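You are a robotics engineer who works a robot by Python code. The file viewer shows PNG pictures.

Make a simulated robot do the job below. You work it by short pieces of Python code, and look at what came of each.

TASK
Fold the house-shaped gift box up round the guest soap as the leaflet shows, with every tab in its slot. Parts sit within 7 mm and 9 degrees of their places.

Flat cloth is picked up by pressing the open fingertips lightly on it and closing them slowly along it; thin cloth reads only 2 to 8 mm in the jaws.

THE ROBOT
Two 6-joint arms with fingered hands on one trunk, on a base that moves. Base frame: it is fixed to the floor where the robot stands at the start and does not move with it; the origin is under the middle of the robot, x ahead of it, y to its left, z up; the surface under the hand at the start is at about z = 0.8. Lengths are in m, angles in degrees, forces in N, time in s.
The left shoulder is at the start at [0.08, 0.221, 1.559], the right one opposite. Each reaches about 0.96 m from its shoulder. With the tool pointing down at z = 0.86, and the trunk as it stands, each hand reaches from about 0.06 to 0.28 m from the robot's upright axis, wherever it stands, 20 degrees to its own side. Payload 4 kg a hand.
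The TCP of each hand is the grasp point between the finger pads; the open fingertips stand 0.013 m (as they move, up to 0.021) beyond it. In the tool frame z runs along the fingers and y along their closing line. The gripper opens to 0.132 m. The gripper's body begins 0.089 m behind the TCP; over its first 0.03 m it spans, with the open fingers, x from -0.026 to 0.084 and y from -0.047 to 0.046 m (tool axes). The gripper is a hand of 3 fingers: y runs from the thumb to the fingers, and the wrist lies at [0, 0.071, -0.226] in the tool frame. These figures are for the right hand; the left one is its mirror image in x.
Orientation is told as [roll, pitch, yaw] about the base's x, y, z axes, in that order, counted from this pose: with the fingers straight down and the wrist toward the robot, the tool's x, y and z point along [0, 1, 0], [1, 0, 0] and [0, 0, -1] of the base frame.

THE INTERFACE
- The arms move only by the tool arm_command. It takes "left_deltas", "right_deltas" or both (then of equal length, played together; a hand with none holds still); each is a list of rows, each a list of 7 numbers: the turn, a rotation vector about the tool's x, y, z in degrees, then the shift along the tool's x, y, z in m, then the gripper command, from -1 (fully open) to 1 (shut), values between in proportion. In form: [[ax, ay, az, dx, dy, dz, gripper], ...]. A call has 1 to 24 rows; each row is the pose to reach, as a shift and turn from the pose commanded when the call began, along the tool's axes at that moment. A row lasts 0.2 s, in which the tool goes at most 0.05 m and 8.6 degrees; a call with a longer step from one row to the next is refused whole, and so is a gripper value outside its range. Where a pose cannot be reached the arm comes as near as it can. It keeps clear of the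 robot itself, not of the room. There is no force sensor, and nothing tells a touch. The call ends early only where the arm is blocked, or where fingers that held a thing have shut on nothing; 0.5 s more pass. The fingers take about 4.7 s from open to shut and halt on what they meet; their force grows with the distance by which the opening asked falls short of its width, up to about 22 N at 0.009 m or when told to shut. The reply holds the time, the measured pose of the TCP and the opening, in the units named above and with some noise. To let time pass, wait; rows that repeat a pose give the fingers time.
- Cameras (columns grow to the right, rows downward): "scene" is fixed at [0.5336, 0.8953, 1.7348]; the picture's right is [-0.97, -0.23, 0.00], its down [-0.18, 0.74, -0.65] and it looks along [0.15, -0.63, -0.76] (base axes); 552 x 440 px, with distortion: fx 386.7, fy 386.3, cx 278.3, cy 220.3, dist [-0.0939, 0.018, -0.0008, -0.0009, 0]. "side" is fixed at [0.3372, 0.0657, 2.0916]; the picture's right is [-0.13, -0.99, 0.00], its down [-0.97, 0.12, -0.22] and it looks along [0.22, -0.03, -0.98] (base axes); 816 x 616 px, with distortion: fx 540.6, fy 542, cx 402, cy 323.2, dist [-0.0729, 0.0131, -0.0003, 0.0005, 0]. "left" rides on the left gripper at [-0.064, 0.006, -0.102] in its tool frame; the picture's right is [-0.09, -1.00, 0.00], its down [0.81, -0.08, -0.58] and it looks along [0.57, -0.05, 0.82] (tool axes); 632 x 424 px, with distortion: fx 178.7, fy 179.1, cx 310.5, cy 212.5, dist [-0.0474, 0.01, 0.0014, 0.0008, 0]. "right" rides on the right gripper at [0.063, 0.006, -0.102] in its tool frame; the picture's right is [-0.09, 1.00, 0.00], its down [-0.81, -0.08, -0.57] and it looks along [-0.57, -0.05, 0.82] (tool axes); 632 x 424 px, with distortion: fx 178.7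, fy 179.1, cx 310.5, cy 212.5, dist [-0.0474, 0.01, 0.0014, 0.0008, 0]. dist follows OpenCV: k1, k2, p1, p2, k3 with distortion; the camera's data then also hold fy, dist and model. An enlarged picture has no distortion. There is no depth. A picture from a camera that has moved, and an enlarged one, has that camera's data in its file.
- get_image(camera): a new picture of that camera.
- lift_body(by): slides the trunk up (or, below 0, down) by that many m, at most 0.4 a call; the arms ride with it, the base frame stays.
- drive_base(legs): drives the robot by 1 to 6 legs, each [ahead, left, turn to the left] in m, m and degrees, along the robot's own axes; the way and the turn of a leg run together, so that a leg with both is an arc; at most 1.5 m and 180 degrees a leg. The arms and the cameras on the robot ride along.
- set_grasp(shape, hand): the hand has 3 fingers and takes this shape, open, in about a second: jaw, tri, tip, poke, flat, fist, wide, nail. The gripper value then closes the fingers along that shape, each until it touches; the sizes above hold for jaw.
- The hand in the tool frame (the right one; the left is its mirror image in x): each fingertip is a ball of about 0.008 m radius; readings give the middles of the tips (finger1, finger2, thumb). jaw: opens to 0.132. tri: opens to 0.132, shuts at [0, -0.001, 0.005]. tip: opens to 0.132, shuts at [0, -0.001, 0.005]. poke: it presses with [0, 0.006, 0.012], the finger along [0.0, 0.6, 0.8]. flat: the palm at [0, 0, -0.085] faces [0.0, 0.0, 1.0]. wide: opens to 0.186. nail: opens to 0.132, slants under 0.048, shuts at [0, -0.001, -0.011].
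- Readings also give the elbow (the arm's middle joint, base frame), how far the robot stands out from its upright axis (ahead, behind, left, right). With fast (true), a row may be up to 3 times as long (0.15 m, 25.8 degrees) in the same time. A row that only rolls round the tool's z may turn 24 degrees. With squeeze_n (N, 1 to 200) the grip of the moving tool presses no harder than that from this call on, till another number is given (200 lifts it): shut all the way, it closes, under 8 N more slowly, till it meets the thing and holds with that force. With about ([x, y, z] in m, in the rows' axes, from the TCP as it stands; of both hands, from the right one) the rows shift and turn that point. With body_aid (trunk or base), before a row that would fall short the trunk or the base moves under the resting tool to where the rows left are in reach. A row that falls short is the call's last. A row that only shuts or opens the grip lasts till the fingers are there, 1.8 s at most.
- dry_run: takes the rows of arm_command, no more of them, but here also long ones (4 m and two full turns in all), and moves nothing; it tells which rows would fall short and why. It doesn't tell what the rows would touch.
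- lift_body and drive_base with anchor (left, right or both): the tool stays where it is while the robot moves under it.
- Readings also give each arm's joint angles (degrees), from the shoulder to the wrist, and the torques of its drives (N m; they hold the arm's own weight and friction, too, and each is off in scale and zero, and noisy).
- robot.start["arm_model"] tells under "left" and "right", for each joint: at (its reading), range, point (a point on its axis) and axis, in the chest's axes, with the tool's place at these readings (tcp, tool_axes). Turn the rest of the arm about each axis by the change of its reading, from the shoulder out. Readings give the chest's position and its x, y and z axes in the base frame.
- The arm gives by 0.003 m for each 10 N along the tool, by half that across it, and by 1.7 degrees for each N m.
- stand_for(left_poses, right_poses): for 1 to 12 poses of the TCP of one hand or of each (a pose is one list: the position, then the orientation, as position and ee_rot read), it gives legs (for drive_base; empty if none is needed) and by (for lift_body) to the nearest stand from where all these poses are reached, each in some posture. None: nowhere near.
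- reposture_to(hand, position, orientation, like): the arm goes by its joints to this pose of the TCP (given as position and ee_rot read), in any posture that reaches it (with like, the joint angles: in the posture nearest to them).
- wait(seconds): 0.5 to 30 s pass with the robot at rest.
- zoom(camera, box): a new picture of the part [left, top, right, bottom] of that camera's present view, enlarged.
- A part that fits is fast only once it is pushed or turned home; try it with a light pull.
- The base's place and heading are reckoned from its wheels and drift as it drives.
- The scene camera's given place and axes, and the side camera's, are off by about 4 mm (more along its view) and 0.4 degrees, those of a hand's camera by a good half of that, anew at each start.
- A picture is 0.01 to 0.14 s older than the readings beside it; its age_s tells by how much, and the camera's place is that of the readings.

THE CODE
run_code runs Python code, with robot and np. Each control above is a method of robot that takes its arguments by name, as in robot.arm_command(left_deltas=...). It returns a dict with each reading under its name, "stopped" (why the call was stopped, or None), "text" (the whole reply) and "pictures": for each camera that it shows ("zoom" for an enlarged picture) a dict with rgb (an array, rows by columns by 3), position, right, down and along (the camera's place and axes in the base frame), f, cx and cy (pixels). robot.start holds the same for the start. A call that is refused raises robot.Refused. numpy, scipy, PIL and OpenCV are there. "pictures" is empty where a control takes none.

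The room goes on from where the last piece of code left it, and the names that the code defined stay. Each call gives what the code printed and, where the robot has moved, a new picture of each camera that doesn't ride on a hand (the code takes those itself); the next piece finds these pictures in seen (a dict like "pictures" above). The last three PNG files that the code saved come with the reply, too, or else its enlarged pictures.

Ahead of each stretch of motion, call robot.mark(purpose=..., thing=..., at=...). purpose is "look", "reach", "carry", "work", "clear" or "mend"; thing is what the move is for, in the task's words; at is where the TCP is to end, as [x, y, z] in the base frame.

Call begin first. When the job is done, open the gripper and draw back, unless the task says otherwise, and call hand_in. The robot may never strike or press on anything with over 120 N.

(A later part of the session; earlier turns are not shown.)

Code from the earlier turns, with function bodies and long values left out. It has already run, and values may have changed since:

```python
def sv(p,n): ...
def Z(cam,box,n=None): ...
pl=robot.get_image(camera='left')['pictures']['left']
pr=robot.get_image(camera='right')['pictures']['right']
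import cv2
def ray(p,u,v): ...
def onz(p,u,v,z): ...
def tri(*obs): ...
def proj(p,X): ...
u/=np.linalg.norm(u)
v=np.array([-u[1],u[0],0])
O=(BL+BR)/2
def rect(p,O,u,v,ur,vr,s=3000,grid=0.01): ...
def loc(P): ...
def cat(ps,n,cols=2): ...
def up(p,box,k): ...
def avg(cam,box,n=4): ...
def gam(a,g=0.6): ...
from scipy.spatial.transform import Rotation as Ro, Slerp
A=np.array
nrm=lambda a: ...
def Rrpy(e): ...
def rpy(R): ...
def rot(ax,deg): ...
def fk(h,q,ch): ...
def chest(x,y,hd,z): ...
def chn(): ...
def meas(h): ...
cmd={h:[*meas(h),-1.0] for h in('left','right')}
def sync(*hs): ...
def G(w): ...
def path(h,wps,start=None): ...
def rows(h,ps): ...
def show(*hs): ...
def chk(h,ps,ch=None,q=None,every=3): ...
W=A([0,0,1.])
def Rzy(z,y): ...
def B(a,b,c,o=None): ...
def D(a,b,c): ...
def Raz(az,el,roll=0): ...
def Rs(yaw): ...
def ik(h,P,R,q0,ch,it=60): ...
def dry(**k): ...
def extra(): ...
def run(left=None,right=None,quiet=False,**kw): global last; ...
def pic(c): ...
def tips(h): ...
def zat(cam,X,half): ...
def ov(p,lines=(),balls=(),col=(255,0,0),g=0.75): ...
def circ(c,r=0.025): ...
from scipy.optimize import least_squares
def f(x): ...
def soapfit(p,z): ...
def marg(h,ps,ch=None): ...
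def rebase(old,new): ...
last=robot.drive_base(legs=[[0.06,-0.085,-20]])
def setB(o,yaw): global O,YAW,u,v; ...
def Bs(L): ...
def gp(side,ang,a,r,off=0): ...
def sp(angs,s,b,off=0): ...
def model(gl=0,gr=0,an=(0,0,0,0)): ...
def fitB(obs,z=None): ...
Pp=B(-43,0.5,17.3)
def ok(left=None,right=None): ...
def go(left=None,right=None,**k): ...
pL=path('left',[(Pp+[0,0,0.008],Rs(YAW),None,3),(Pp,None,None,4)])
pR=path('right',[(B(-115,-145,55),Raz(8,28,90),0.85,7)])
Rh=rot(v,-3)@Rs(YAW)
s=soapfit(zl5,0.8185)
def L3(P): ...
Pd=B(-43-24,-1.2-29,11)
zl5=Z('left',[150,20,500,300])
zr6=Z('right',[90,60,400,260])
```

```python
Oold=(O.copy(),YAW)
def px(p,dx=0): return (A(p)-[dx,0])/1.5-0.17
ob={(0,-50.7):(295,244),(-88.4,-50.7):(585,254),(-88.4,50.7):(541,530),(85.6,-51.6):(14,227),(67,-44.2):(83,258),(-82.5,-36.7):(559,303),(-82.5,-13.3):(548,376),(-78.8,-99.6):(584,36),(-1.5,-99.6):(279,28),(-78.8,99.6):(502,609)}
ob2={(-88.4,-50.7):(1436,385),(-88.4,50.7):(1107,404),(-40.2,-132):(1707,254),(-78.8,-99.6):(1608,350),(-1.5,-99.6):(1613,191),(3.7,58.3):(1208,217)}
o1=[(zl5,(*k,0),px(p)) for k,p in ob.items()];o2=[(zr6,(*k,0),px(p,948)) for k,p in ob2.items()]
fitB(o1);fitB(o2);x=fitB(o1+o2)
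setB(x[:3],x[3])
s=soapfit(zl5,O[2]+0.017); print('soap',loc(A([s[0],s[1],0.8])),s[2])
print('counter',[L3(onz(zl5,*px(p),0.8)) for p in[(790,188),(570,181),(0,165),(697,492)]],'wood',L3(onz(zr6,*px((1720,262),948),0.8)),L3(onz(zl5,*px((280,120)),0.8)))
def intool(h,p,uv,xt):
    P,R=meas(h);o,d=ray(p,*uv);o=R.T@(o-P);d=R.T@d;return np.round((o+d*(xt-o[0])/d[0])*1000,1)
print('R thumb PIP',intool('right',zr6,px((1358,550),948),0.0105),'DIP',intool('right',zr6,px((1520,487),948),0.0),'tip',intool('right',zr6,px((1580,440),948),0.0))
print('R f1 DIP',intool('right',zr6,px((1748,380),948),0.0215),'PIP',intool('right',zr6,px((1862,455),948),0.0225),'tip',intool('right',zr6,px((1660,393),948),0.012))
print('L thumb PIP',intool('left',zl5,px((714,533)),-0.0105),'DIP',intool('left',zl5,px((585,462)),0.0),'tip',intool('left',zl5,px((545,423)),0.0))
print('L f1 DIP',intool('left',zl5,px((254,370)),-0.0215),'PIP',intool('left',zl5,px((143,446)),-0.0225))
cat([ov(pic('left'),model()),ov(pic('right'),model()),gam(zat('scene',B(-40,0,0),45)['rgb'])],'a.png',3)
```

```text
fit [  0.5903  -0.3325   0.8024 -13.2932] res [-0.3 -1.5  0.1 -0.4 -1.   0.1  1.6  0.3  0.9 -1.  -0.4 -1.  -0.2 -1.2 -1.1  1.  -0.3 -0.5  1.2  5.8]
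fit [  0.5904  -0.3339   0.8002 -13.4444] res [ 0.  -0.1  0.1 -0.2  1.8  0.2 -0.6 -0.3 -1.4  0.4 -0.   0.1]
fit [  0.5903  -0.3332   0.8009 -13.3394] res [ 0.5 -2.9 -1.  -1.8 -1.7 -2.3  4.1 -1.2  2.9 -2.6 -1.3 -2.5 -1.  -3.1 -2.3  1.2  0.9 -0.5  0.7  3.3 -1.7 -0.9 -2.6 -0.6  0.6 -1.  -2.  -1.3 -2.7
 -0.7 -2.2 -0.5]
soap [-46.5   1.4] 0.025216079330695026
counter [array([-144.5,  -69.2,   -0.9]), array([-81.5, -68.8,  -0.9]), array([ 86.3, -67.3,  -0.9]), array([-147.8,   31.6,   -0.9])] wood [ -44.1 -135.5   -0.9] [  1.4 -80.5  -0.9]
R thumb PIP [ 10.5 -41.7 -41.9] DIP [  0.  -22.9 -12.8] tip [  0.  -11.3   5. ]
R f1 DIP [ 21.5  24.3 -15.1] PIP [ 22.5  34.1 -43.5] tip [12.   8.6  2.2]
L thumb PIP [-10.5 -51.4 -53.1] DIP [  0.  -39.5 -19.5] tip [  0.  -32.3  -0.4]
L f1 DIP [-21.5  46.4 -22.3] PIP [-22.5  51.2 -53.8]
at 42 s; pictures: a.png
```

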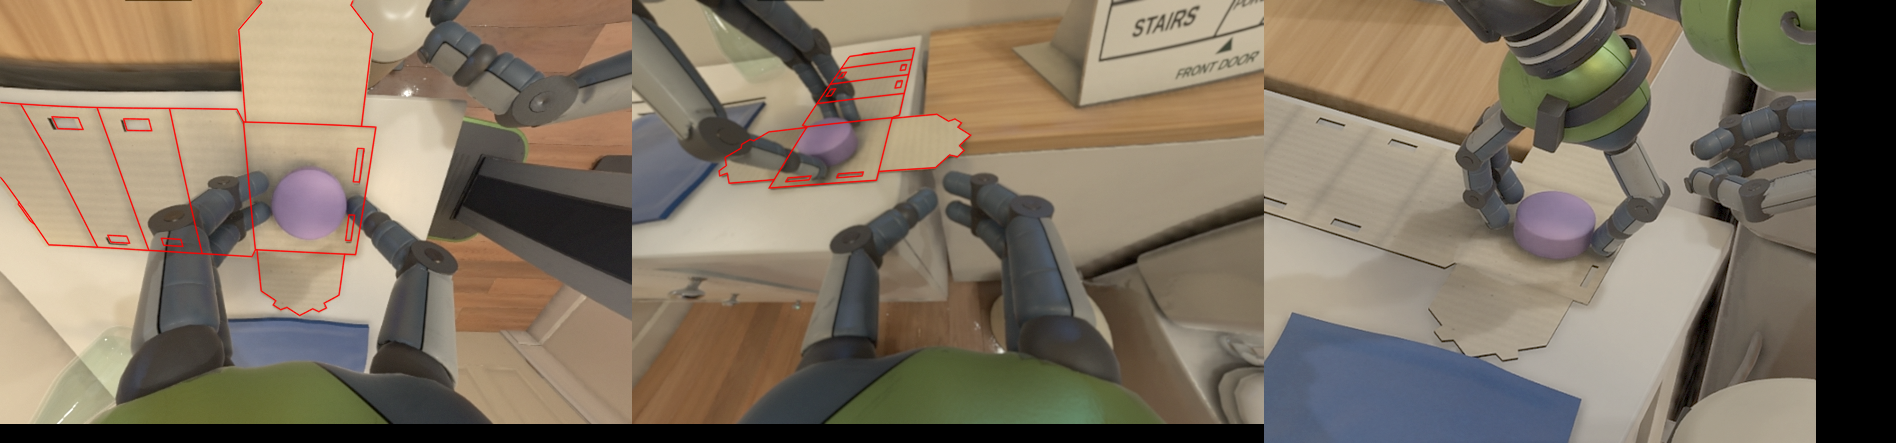

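```python
O[2]=0.8015
TIPS_SHUT=A([[0.012,0.010,0.0047],[-0.012,0.010,0.005],[0,-0.0105,0.004]])
def Dv(a,b,c): return (a*u+b*v+c*W)
def gpush(side,ang,R,a,r,T=TIPS_SHUT,rad=0.0085):
    """TCP so that the cluster touches the gable's outer face"""
    t=np.radians(ang); n=Dv(0,side*np.sin(t),-np.cos(t))
    return B(*gp(side,ang,a,r,1.5))+n*(rad-((T@R.T)@n).min())
Rg=Raz(38,25,90)
robot.mark(purpose='reach',thing='right gable',at=list(map(float,B(-76,-101,-36))))
p1=path('right',[(B(-100,-113,-30),Raz(30,25,90),None,4),(B(-77,-102,-36),Rg,None,3)])
p2=path('right',[(B(-76,-101,-14),None,None,3)]+[(gpush(-1,t,Rg,a,r),None,None,2) for t,a,r in[(20,-76,45),(35,-74,42),(50,-71,42)]],start=p1[-1])
for P,R,g in p1+p2: print(L3(P),L3(P+TIPS_SHUT@R.T).ravel())
print(ok(right=p1+p2))
```

```text
[-115. -111.   -7.] [-104.3 -119.5    1.9 -114.  -121.   -20.  -113.1 -100.1   -8.7]
[-110.6 -113.   -17.2] [ -98.8 -120.1   -8.3 -108.3 -122.8  -30.2 -110.  -102.   -18.9]
[-105.4 -113.7  -25.1] [ -93.  -119.2  -16.2 -102.  -123.1  -38.1 -106.2 -102.6  -26.8]
[-100. -113.  -30.] [ -86.9 -117.   -21.1  -95.5 -121.9  -43.  -102.1 -102.1  -31.7]
[ -93.6 -110.9  -33. ] [ -80.3 -114.2  -24.1  -88.6 -119.6  -45.9  -96.2 -100.1  -34.7]
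[ -85.7 -107.1  -35.1] [ -72.3 -109.9  -26.3  -80.4 -115.6  -48.1  -88.8  -96.5  -36.8]
[ -77. -102.  -36.] [ -63.5 -104.1  -27.1  -71.3 -110.2  -49.   -80.6  -91.5  -37.7]
[ -76.6 -101.8  -28.3] [ -63.1 -103.9  -19.4  -70.8 -110.   -41.3  -80.2  -91.3  -30. ]
[ -76.2 -101.4  -21. ] [ -62.7 -103.6  -12.1  -70.5 -109.7  -34.   -79.8  -90.9  -22.7]
[ -76. -101.  -14.] [ -62.5 -103.1   -5.1  -70.3 -109.2  -27.   -79.6  -90.5  -15.7]
[ -76.  -100.2   -7.4] [ -62.5 -102.4    1.5  -70.2 -108.4  -20.4  -79.6  -89.7   -9.1]
[-76.  -99.   -1.2] [ -62.5 -101.1    7.7  -70.3 -107.2  -14.2  -79.6  -88.5   -2.9]
[-75.3 -96.8   5. ] [ -61.8  -99.    13.9  -69.6 -105.    -7.9  -78.9  -86.3    3.4]
[-74.  -94.3  10.9] [ -60.5  -96.4   19.8  -68.3 -102.5   -2.1  -77.6  -83.8    9.2]
[-72.6 -92.4  16.3] [ -59.1  -94.5   25.2  -66.9 -100.6    3.3  -76.2  -81.9   14.6]
[-71.  -90.7  21.3] [-57.5 -92.8  30.2 -65.3 -98.9   8.3 -74.6 -80.2  19.6]
right min [ 15. -12.   0.  40.  65. -95. -23.] max [ 21.  14.   0.  76.  79. -67.  -5.] step 11.0 err 0.0002
True
at 42 s; pictures: scene, side
```

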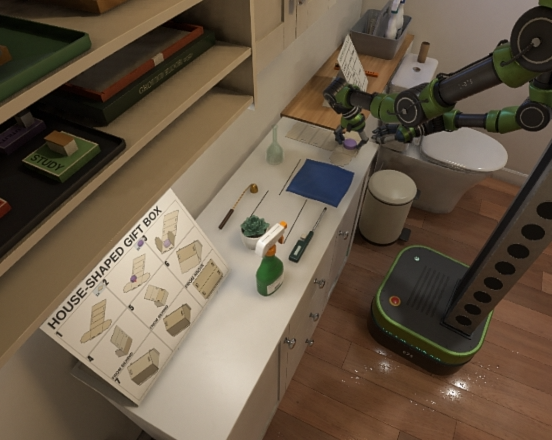

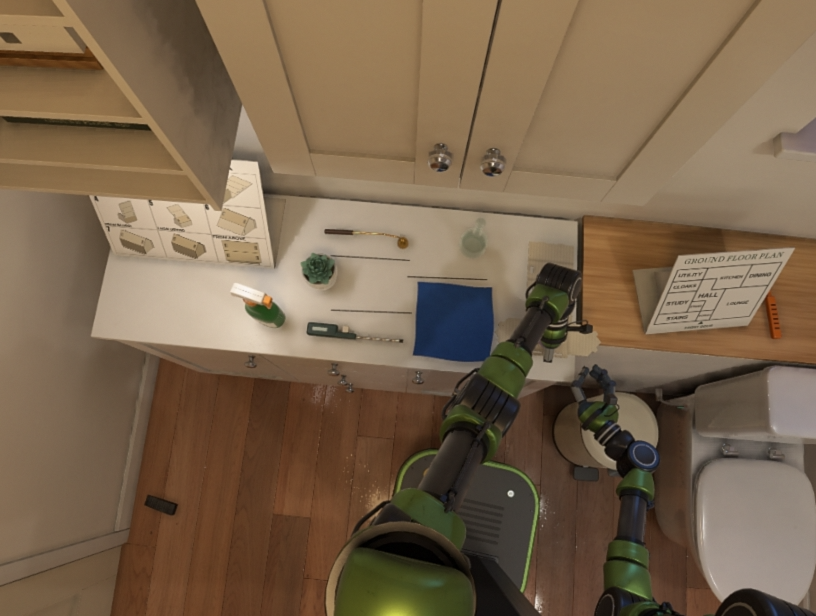

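```python
run(right=p1)
za1=zat('right',B(-50,-70,0),110)
robot.mark(purpose='work',thing='right gable',at=list(map(float,p2[-1][0])))
run(right=p2); show('left')
cat([gam(za1['rgb']),ov(zat('right',B(-50,-70,20),130),model(0,50)),ov(pic('left'),model(0,50)),gam(zat('scene',B(-40,-30,0),45)['rgb'])],'a.png')
```

```text
right [ 0.4918 -0.4141  0.7675] [65.5, 0.0, -65.5] w 0.0039 err mm [-0.1  0.6  2. ] deg [ 0.2 -0.5 -0.2] 
   q [18.7, 12.0, 0.0, 42.7, 65.7, -91.6, -22.1] tq [0.56, 8.24, -1.96, 6.28, 0.78, -0.36, -0.15] 
   tips [[0.012, 0.01, 0.0047], [-0.0125, 0.0106, 0.0053], [-0.0008, -0.0105, 0.0041]]
t 44.2 chest [0.0466, -0.0964, 1.4512] base [0.0401, -0.0966, -19.9] stopped None
right [ 0.4993 -0.4034  0.8253] [65.3, 0.1, -65.5] w 0.0052 err mm [-1.   1.7  2.5] deg [ 0.2 -0.2 -0.2] 
   q [16.8, 4.4, 0.0, 64.4, 67.4, -95.7, -8.3] tq [0.94, 7.67, -1.15, 8.43, 1.2, -0.22, -0.3] 
   tips [[0.012, 0.01, 0.0047], [-0.0125, 0.0106, 0.0053], [-0.0003, -0.0103, 0.0027]]
t 46.7 chest [0.0463, -0.0966, 1.4512] base [0.0401, -0.0966, -19.9] stopped None
left [ 0.5432 -0.3235  0.8185] [-12.1, -2.3, -16.4] w 0.0542 err mm [ 3.4 -1.   6. ] deg [0.1 0.7 0. ] 
   q [-22.2, 34.5, 0.0, 41.2, 25.2, -105.8, 21.5] tq [-4.8, 10.57, -1.75, 3.37, 0.08, 0.17, 0.19] 
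   tips [[-0.0117, 0.0349, 0.0045], [0.0124, 0.0348, 0.0046], [-0.0007, -0.0351, 0.0029]]
t 46.7 chest [0.0463, -0.0966, 1.4512] base [0.0401, -0.0966, -19.9] stopped None
at 47 s; pictures: scene, side, a.png
```

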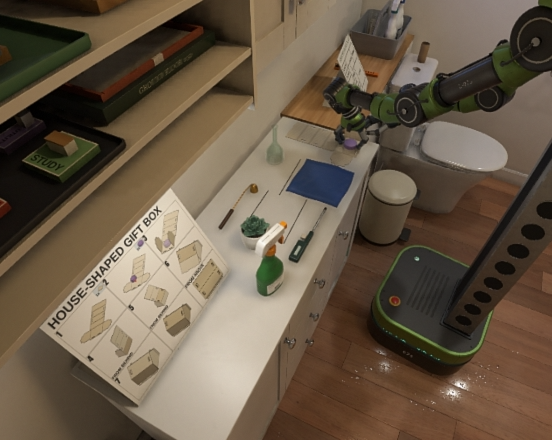

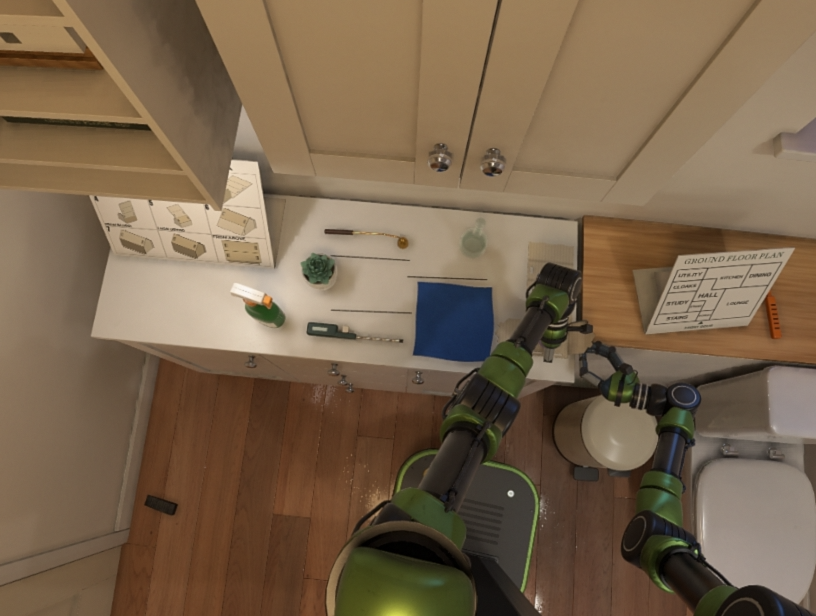

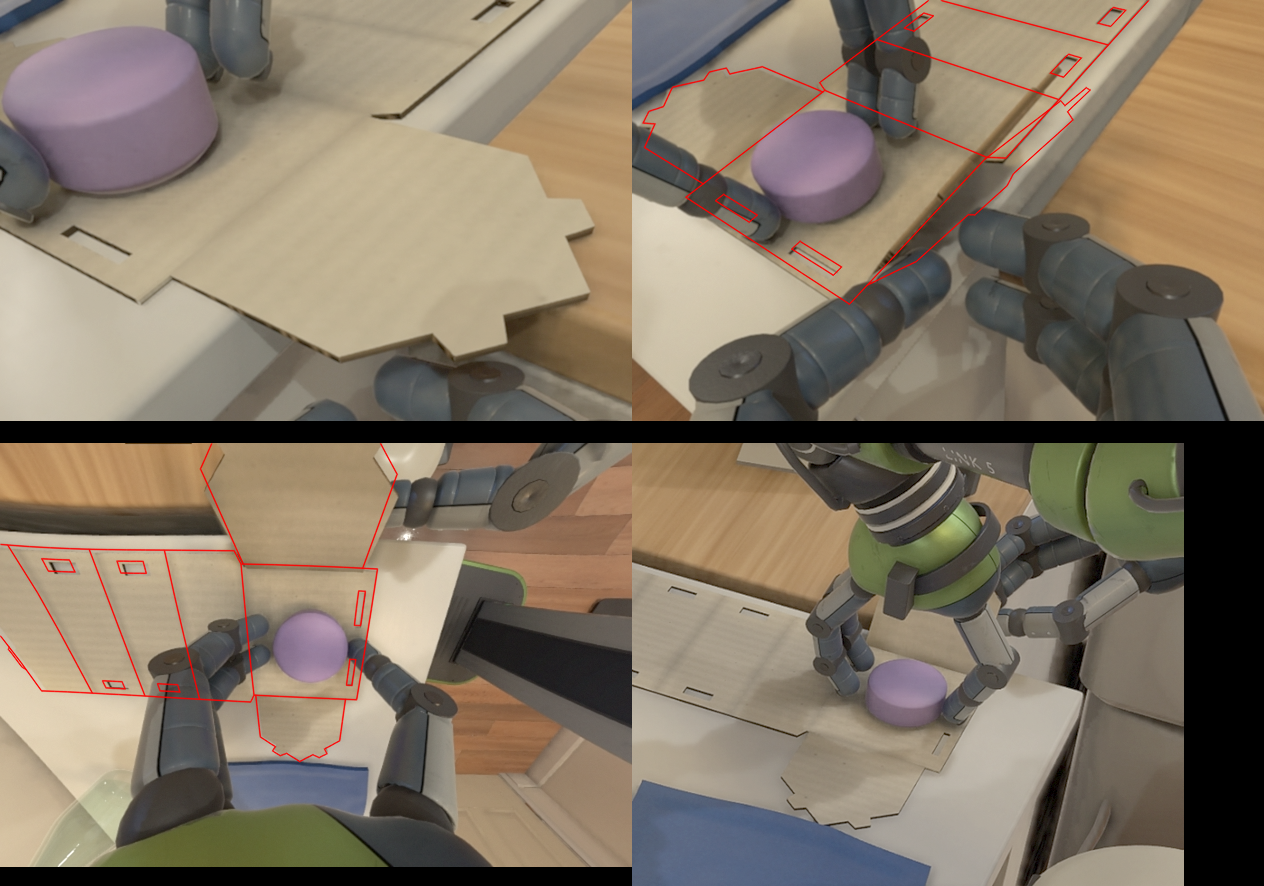

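```python
Rg2=Raz(42,25,90)
p2=path('right',[(gpush(-1,t,Rg2,a,r,rad=0.012),Rg2,None,2) for t,a,r in[(72,-66,42),(90,-63,42),(102,-62,42),(108,-62,42)]])
robot.mark(purpose='work',thing='right gable',at=list(map(float,p2[-1][0])))
go(right=p2)
def look(*a,n='a.png',c=(-40,0,30),hr=130,hl=None):
    global cur
    X=B(*c); cur=dict(r=zat('right',X,hr) if hr else pic('right'),l=zat('left',X,hl) if hl else pic('left'),c=zat('scene',X,45),s=zat('side',X,65))
    M=model(*a) if a else []
    cat([ov(cur['r'],M),ov(cur['l'],M),gam(cur['c']['rgb'],.75),cv2.resize(gam(cur['s']['rgb'],.75),(590,443),interpolation=cv2.INTER_AREA)],n)
look(0,108,c=(-40,-40,30))
```

```text
right min [ 12.   5.   0.  62.  66. -99.  -9.] max [ 16.   8.   0.  67.  68. -97.  -4.] step 2.0 err 0.0001
right [ 0.5135 -0.3766  0.8515] [65.3, 0.0, -61.3] w 0.0048 err mm [-2.6  1.   2.7] deg [ 0.1 -0.3  0. ] 
   q [12.5, 4.4, 0.0, 69.4, 68.0, -97.4, -3.5] tq [0.52, 7.4, -1.69, 9.1, 1.13, -0.14, -0.12] 
   tips [[0.012, 0.01, 0.0047], [-0.0125, 0.0106, 0.0053], [0.0001, -0.0113, 0.0031]]
t 48.8 chest [0.0464, -0.0965, 1.4512] base [0.0401, -0.0966, -19.9] stopped None
at 49 s; pictures: scene, side, a.png
```

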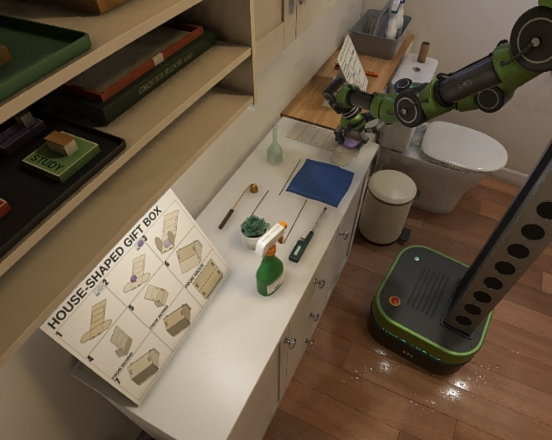

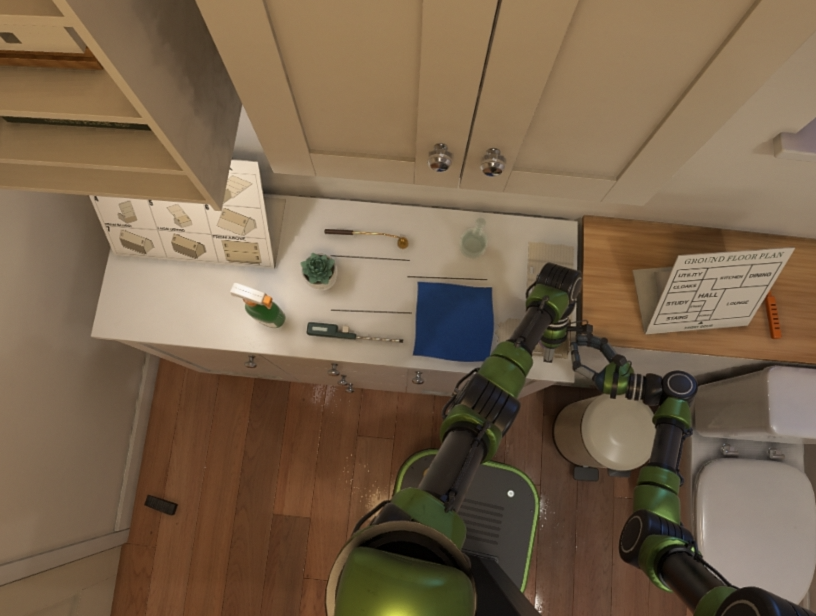

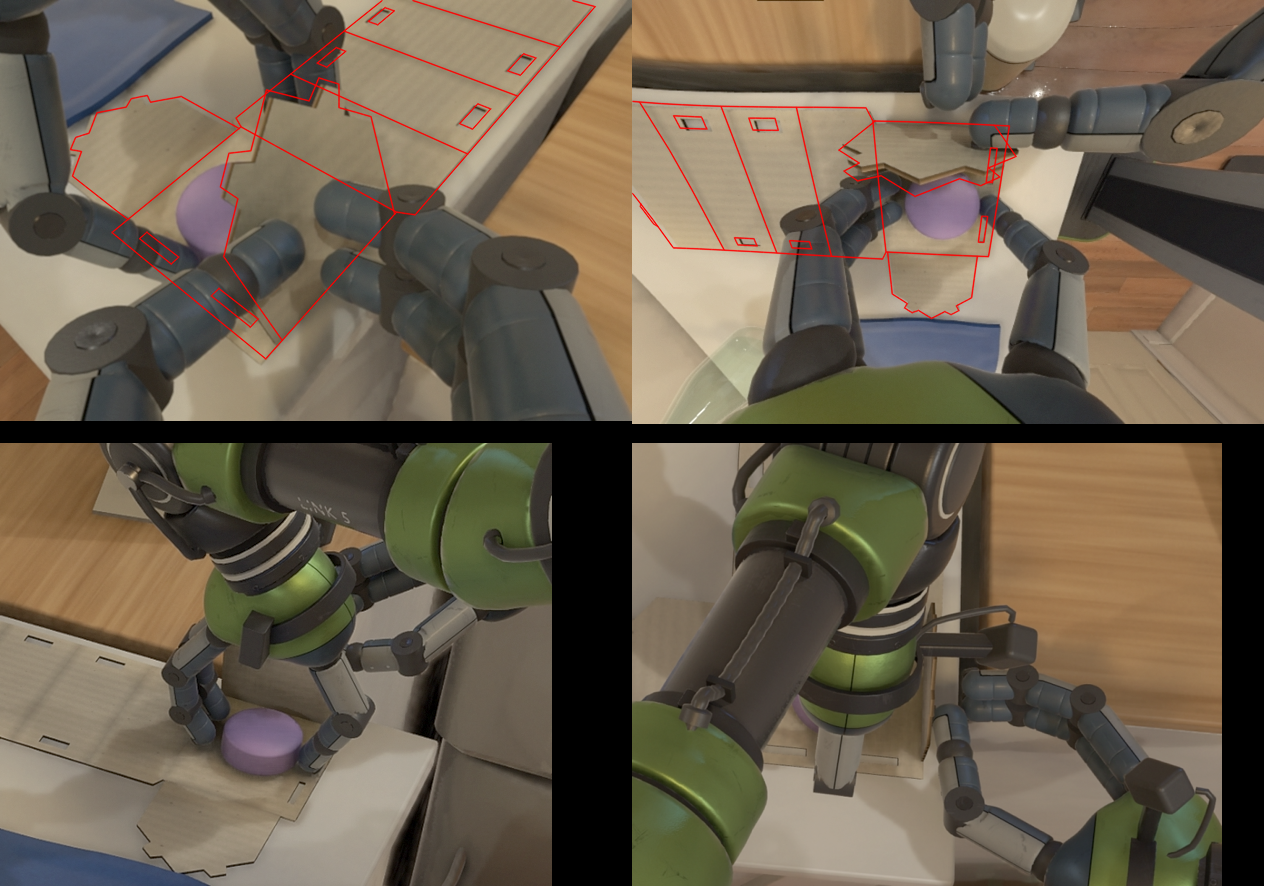

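```python
def gang(p,uv,side,a=-40.2,r=81.3,off=0):
    r_=least_squares(lambda t:proj(p,B(*gp(side,t[0],a,r,off)))[0]-A(uv),[90.]);return np.round(r_.x[0],1),np.round(r_.fun,1)
print(gang(cur['l'],(290,181),-1))
Pmax=cmd['right'][0].copy()
p2=path('right',[(gpush(-1,70,Rg2,-64,42,rad=0.012),Rg2,None,4)])
robot.mark(purpose='clear',thing='right gable',at=list(map(float,p2[-1][0])))
go(right=p2)
look(0,90,c=(-40,-40,30))
```

```text
(np.float64(104.7), array([-8.6,  0.6]))
right min [ 13.   6.   0.  61.  66. -99.  -9.] max [ 16.   8.   0.  66.  67. -97.  -5.] step 4.0 err 0.0002
right [ 0.5072 -0.3997  0.8368] [65.3, 0.1, -61.3] w 0.0058 err mm [-1.   2.7  3.5] deg [ 0.2 -0.2  0. ] 
   q [16.1, 7.0, 0.0, 63.3, 66.3, -99.2, -8.2] tq [1.44, 7.85, -1.19, 8.68, 0.9, -0.16, -0.24] 
   tips [[0.012, 0.01, 0.0047], [-0.0125, 0.0106, 0.0053], [0.0001, -0.0113, 0.0031]]
t 50.1 chest [0.0464, -0.0965, 1.4512] base [0.0401, -0.0966, -19.9] stopped None
at 50 s; pictures: scene, side, a.png
```

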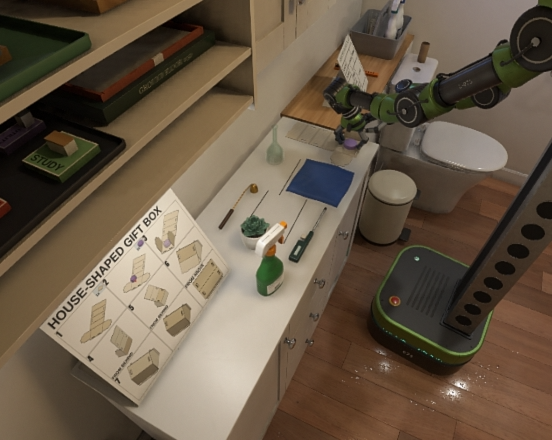

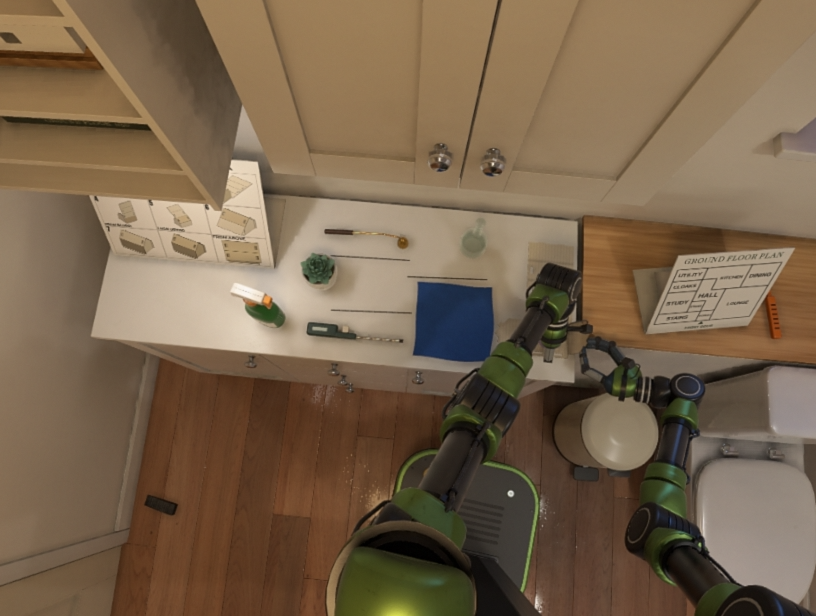

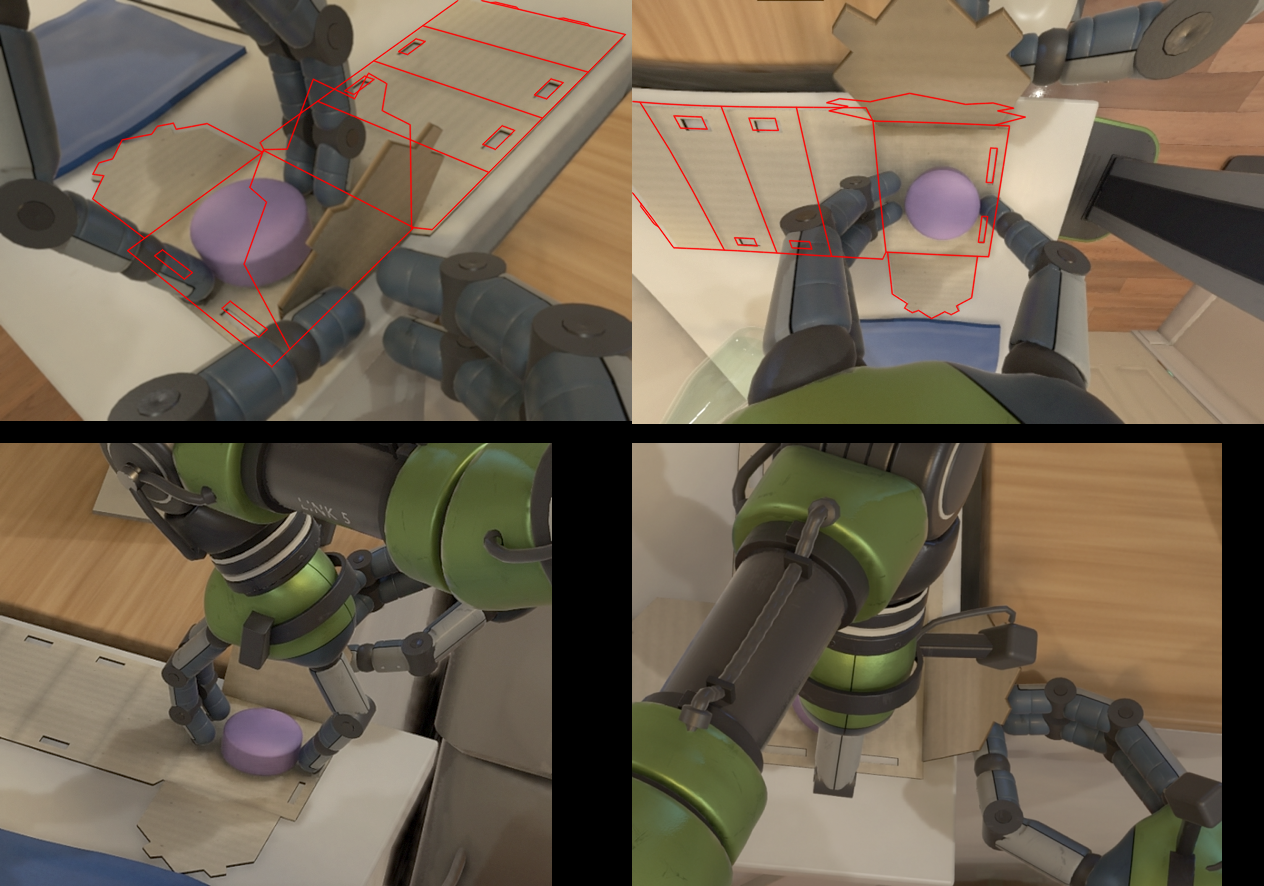

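```python
print(gang(cur['l'],(833-632,77),-1,-1.5,49),gang(cur['l'],(1030-632,83),-1,-78.8,49))
X=tips('right')[2]
cat([gam(zat('right',X,55)['rgb']),gam(zat('side',X,30)['rgb'])],'a.png')
```

```text
(np.float64(76.4), array([-7.6,  0.2])) (np.float64(76.3), array([-0.8, -0.1]))
at 50 s; pictures: a.png
```

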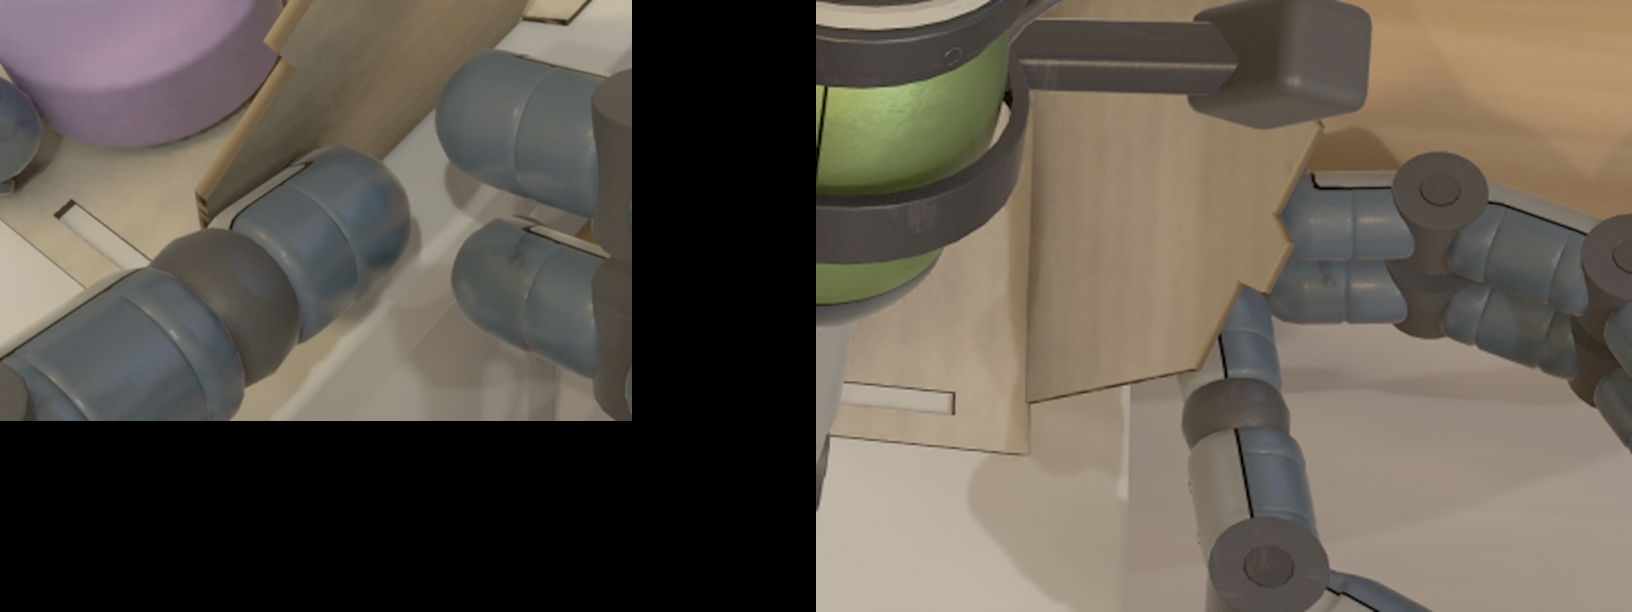

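```python
print(gang(cur['r'],(389,141),-1),gang(cur['r'],(279,304),-1,-78.8,49),gang(cur['r'],(433,123),-1,-20.1,73.9))
print(gang(cur['l'],(851-632,3),-1,-20.1,73.9),gang(cur['l'],(1003-632,9),-1,-60.3,73.9),gang(cur['l'],(979-632,25),-1,-53.6,70.1))
T=L3(tips('right'));print(T)
def gap(T,ang,side=-1):
    t=np.radians(ang); return (side*T[:,1]-50.7)*np.sin(t)-T[:,2]*np.cos(t)-8
print(gap(T,76))
T0=L3(A([0.5135,-0.3766,0.8515])+A(last['right_fingertips'])@Rrpy([65.3,0,-61.3]).T);print(gap(T0,104.7))
zz=Z('left',[340,0,480,110]);cat([gam(zz['rgb']),gam(zat('scene',X,30)['rgb'])],'a.png')
```

```text
(np.float64(71.0), array([  8.6, -10.6])) (np.float64(70.7), array([ 6.4, -7.3])) (np.float64(70.6), array([ 6.8, -8.4]))
(np.float64(74.0), array([-19. ,   0.3])) (np.float64(74.2), array([-2.2, -0.1])) (np.float64(74.6), array([-9. , -0.5]))
[[-51.9 -85.1  44.2]
 [-58.8 -92.   21.7]
 [-71.  -73.5  34.1]]
[14.6852 26.8235  5.8732]
[17.0059 18.0672  3.3194]
at 50 s; pictures: a.png
```

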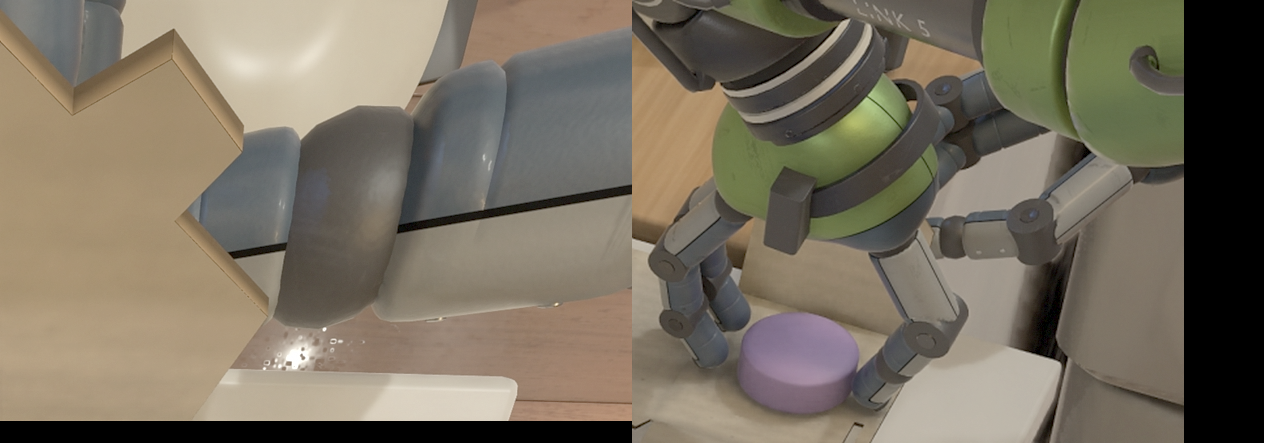

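```python
p2=path('right',[(B(-70,-108,30),Rg2,None,4)])
robot.mark(purpose='clear',thing='right gable',at=list(map(float,p2[-1][0])))
go(right=p2)
look(0,60,c=(-40,-50,30))
```

```text
right min [  17.    8.    0.   60.   64. -101.  -11.] max [ 19.   9.   0.  61.  66. -99.  -9.] step 2.0 err 0.0001
right [ 0.4956 -0.421   0.8342] [65.3, 0.0, -61.3] w 0.006 err mm [-1.7  1.2  2.7] deg [ 0.1 -0.3  0. ] 
   q [19.5, 7.7, 0.0, 62.0, 64.8, -101.8, -10.0] tq [1.55, 7.86, -2.21, 8.96, 0.82, -0.3, -0.12] 
   tips [[0.012, 0.01, 0.0047], [-0.0125, 0.0106, 0.0053], [0.0001, -0.0113, 0.0031]]
t 51.5 chest [0.0464, -0.0966, 1.4512] base [0.0401, -0.0966, -19.9] stopped None
at 51 s; pictures: scene, side, a.png
```

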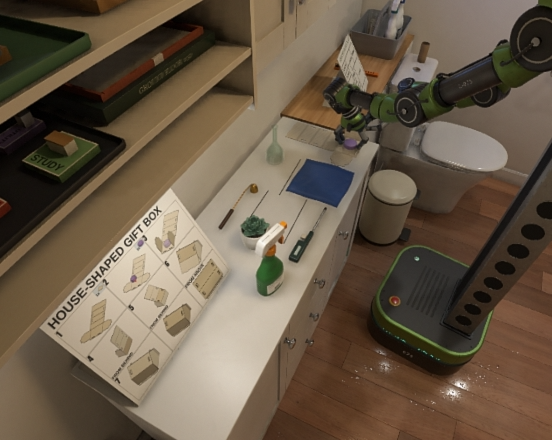

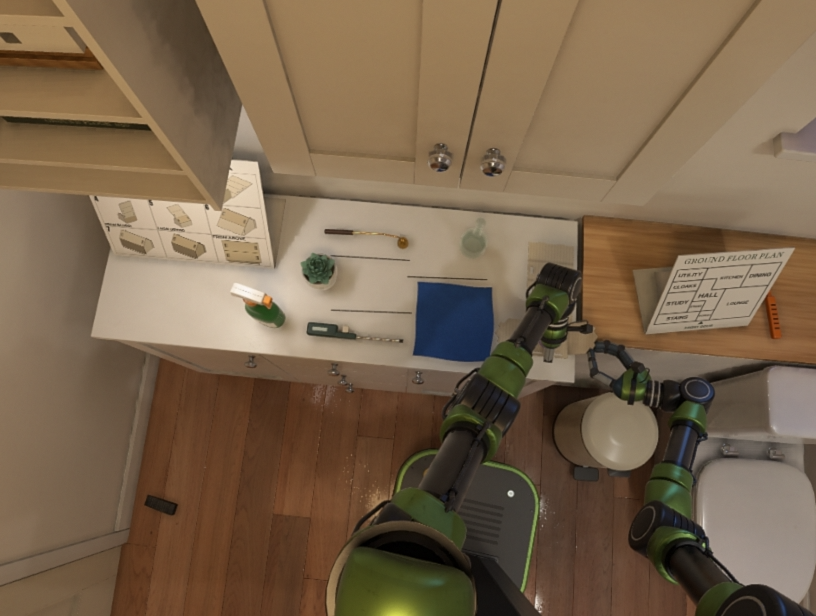

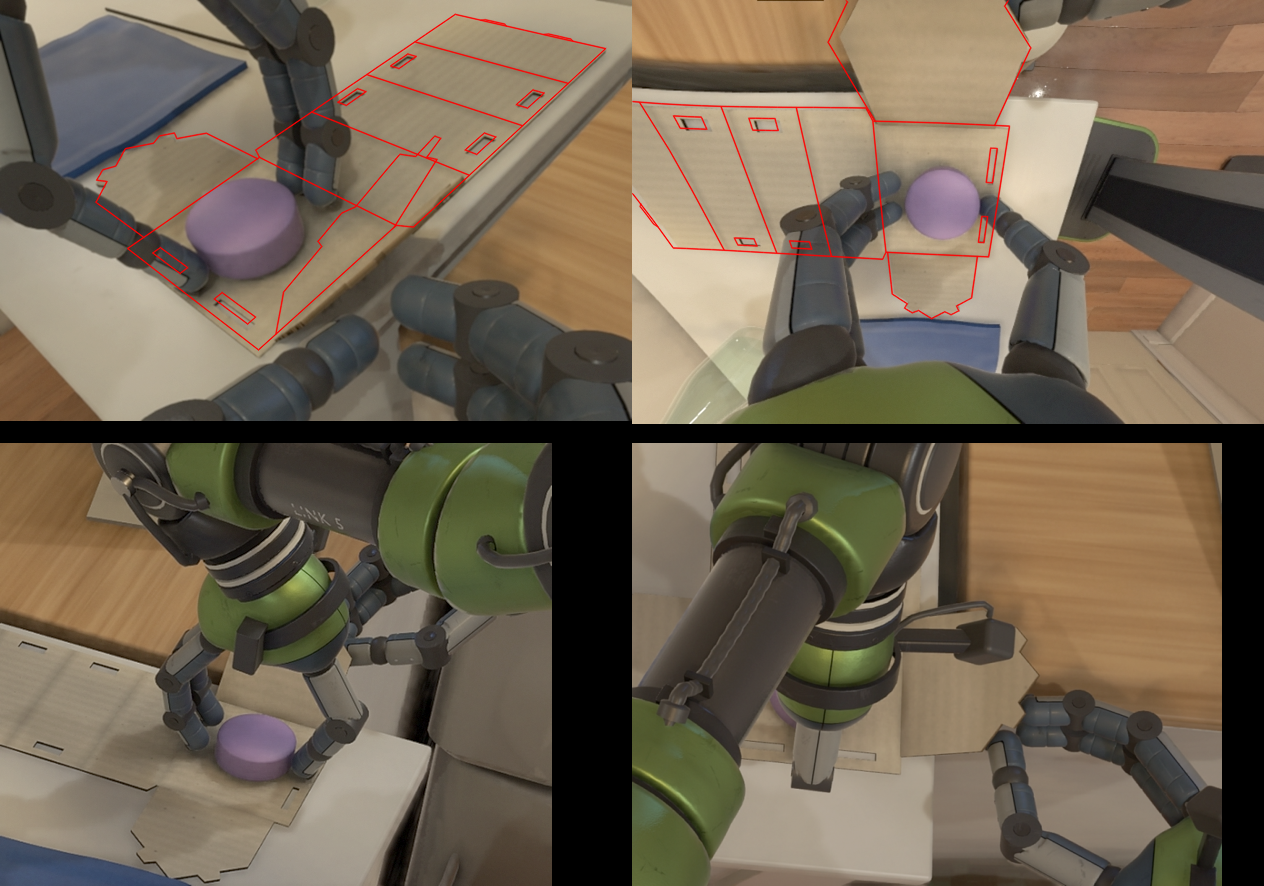

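```python
print(gang(cur['r'],(466,177),-1,-20.1,73.9),gang(cur['r'],(277,340),-1,-78.8,49),gang(cur['l'],(841-632,27),-1,-1.5,49),gang(cur['l'],(1026-632,35),-1,-78.8,49))
T=L3(tips('right'));print(T,[gap(T,a) for a in(46,48,50,52)])
X=tips('right')[2]
cat([gam(zat('right',X,70)['rgb']),gam(zat('scene',X,30)['rgb'])],'a.png')
```

```text
(np.float64(48.4), array([ 0.4, -0.3])) (np.float64(49.2), array([ 28.1, -25.7])) (np.float64(48.1), array([-7.9, -3.7])) (np.float64(52.4), array([ 3. , -0.5]))
[[ -58.3 -108.5   41.6]
 [ -65.1 -115.4   19.1]
 [ -77.4  -97.    31.5]] [array([ 4.6801, 25.2733,  3.4237]), array([ 7.1179, 27.3011,  5.33  ]), array([ 9.5374, 29.2858,  7.22  ]), array([11.9355, 31.2252,  9.0916])]
at 51 s; pictures: a.png
```

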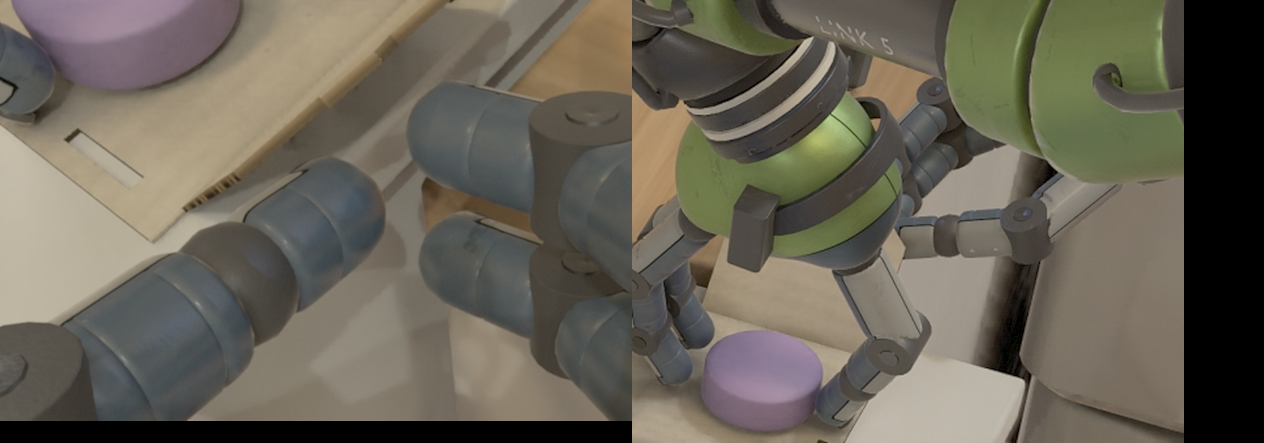

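```python
def intool0(h,p,uv,xt):
    P,R=A(robot.start[h+'_position']),Rrpy(robot.start[h+'_ee_rot']);o,d=ray(p,*uv);o=R.T@(o-P);d=R.T@d;return np.round((o+d*(xt-o[0])/d[0])*1000,1)
print('open thumb',intool0('left',pl,(435,260),-0.0105),intool0('left',pl,(415,223),0),intool0('left',pl,(412,211),0))
print('open f1',intool0('left',pl,(157,222),-0.0225),intool0('left',pl,(179,182),-0.0215),intool0('left',pl,(196,180),-0.012))
print('open thumb',intool0('right',pr,(183,252),0.0105),intool0('right',pr,(203,221),0),intool0('right',pr,(208,208),0))
print('open f1',intool0('right',pr,(456,215),0.0225),intool0('right',pr,(437,178),0.0215),intool0('right',pr,(421,177),0.012))
zl6=Z('left',[215,110,395,270]);zc6=zat('scene',B(-40,0,0),30)
cat([cv2.resize(gam(z['rgb'],0.9),None,fx=1.5,fy=1.5) for z in(zl6,zc6)],'a.png')
```

```text
open thumb [-10.5 -50.6 -53.7] [  0.  -66.2 -14.3] [  0.  -71.   -0.4]
open f1 [-22.5  53.7 -55.9] [-21.5  65.1 -25.1] [-12.   70.8  -3.5]
open thumb [ 10.5 -54.5 -49.2] [  0.  -69.1 -12. ] [  0.  -73.4   3.7]
open f1 [ 22.5  53.3 -52.5] [ 21.5  64.8 -21.7] [12.  70.1 -0.3]
at 51 s; pictures: a.png
```

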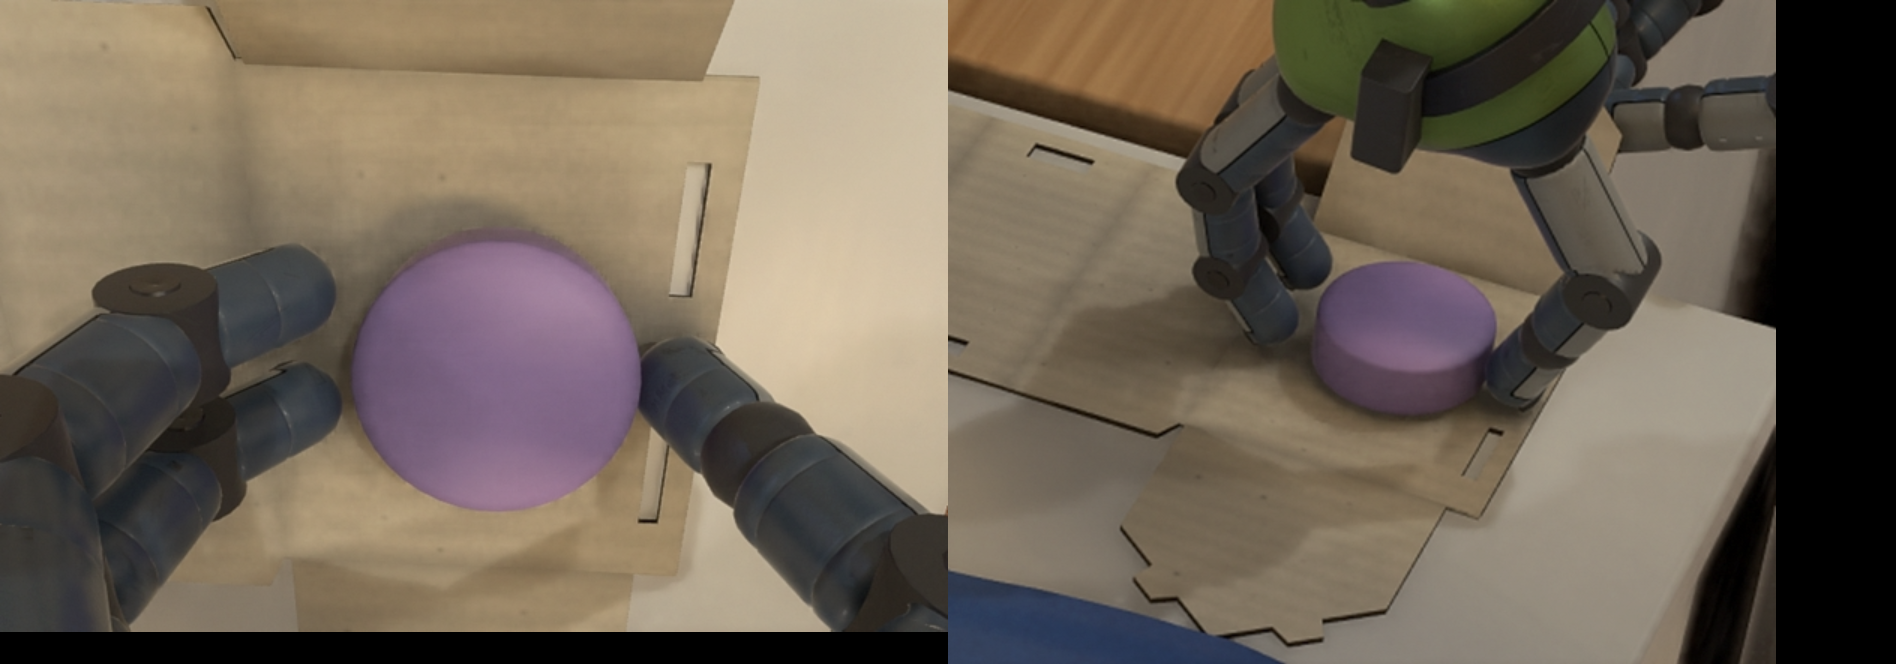

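```python
def pnp(p,obs,sp_=0.003,sr=0.4):
    def cam(x):
        Q=Ro.from_rotvec(np.radians(x[3:])).as_matrix();q=dict(p);q['position']=A(p['position'])+x[:3]
        for k in('right','down','along'): q[k]=Q@A(p[k])
        return q
    M=Bs([m for m,_ in obs]);U=A([w for _,w in obs],float)
    r=least_squares(lambda x:np.r_[(proj(cam(x),M)-U).ravel()/0.7,x[:3]/sp_,x[3:]/sr],np.zeros(6),x_scale=[1e-3]*3+[.1]*3)
    print('pnp shift',np.round(r.x[:3]@np.c_[u,v,W]*1000,1),np.round(r.x[3:],2),'rms',np.round(0.7*np.sqrt(np.mean(r.fun[:-6]**2)),2));return cam(r.x)
q=pnp(zl6,[((0,-50.7,0),px((241,57))),((3.7,-58.3,0),px((211,7))),((-88.4,-50.7,0),px((759,77))),((-88.4,50.7,0),px((680,576))),((-82.5,-36.7,0),px((711,164))),((-78,-13.3,0),px((669,296))),((-82.5,36.7,0),px((658,522))),((-1.5,50.7,0),px((294,560)))])
P=L3([onz(q,*px(p),O[2]+0.017) for p in[(353,378),(640,378),(495,511),(497,241)]]);print(P,P[:2].mean(0),P[2:].mean(0))
q=pnp(zc6,[((0,50.7,0),px((1182,424),948)),((-88.4,50.7,0),px((1479,516),948)),((-78.8,99.6,0),px((1387,609),948)),((-1.5,99.6,0),px((1120,526),948)),((-40.2,132,0),px((1213,634),948)),((-82.5,13.3,0),px((1503,431),948))],0.008)
P=L3([onz(q,*px(p,948),O[2]+0.018) for p in[(1318,312),(1496,322),(1410,261),(1405,372)]]);print(P,P[:2].mean(0),P[2:].mean(0))
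def hand(h,P,R,g,wide=False):
    hh=8.5+(1-g)/2*(93 if wide else 66); m=1 if h=='right' else -1
    I=lambda ys:np.interp(hh,[9,35,74.5,101],ys)
    pts=[]
    def cap(n,a,b,r):
        for t in np.linspace(0,1,5): pts.append((n,A(a,float)*(1-t)+A(b,float)*t,r))
    zt=I([4,4,4,-14])
    J=[(0,-hh,zt),(0,-I([22,42,69,90]),I([-13,-16,-14,-28])),(0,-I([42,53,56,66]),I([-43,-50,-50,-58])),(0,-28,-95)]
    for i,r in enumerate((8.5,9.5,11)): cap('th%d'%i,J[i],J[i+1],r)
    for x,n in((12*m,'f1'),(-12*m,'f2')):
        J=[(x,hh,zt+1),(x,I([24,46,66,86]),I([-14,-19,-20,-33])),(x,I([35,51,55,64]),I([-44,-51,-52,-58])),(x,24,-90)]
        for i,r in enumerate((8.5,9.5,11)): cap(n+str(i),J[i],J[i+1],r)
    cap('palm',(0,-19,-115),(0,19,-115),29);cap('cam',(30*m,6,-120),(70*m,6,-111),15)
    cap('flange',(0,10,-150),(0,45,-195),42);pts.append(('wrist',A([0,71,-226.]),72))
    return [p[0] for p in pts],P+A([p[1] for p in pts])/1000@R.T,A([p[2] for p in pts])/1000
def segd(X,a,b):
    t=np.clip((X-a)@(b-a)/((b-a)@(b-a)),0,1);return np.linalg.norm(X-a-t[:,None]*(b-a),axis=1)
FLK=A([0.805,-0.178,0.8])
SIGN=A([[0.523,-0.567,0.8],[0.649,-0.564,1.036],[0.69,-0.573,0.8]])
def clear(pl_=None,pr_=None,wide=False):
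    n=max(len(pl_ or [1]),len(pr_ or [1]));res={}
    def upd(k,d,nm,i):
        j=int(np.argmin(d))
        if k not in res or d[j]*1000<res[k][0]: res[k]=(round(float(d[j])*1000,1),nm[j],i)
    for i in range(n):
        H={}
        for h,p in(('left',pl_),('right',pr_)):
            H[h]=nm,X,r=hand(h,*(p[min(i,len(p)-1)] if p else cmd[h]),wide=last[h+'_shape']=='wide' or (wide and h=='right'))
            if p:
                upd(h+' table',X[:,2]-r-0.8,nm,i)
                upd(h+' flask',np.minimum(segd(X,FLK,FLK+0.045*W)-0.037,segd(X,FLK,FLK+0.15*W)-0.013)-r,nm,i)
                if h=='right': upd('sign',np.minimum(segd(X,SIGN[0],SIGN[1]),segd(X,SIGN[0],SIGN[2]))-r,nm,i)
        d=np.linalg.norm(H['left'][1][:,None]-H['right'][1][None],axis=2)-H['left'][2][:,None]-H['right'][2][None]
        upd('hands',d.ravel(),[a+'/'+b for a in H['left'][0] for b in H['right'][0]],i)
    print(res)
clear([cmd['left']],[cmd['right']])
```

```text
pnp shift [ 1.4 -0.3  3.2] [-0.55  0.01 -0.06] rms 0.77
[[-20.9   0.1  17. ]
 [-70.9  -2.2  17. ]
 [-46.7  25.7  17. ]
 [-45.3 -24.5  17. ]] [-45.9   -1.05  17.  ] [-46.    0.6  17. ]
pnp shift [ 4.9 11.6  3.6] [-0.33 -0.02 -0.23] rms 0.83
[[-22.9   8.6  18. ]
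 [-69.4  -9.7  18. ]
 [-38.2 -25.4  18. ]
 [-54.   23.2  18. ]] [-46.15  -0.55  18.  ] [-46.1  -1.1  18. ]
{'left table': (-1.8, 'th0', 0), 'left flask': (158.1, 'wrist', 0), 'right table': (10.0, 'f20', 0), 'right flask': (339.8, 'f10', 0), 'sign': (99.0, 'f22', 0), 'hands': (84.2, 'th0/th0', 0)}
at 51 s; pictures: none, as the robot has not moved
```

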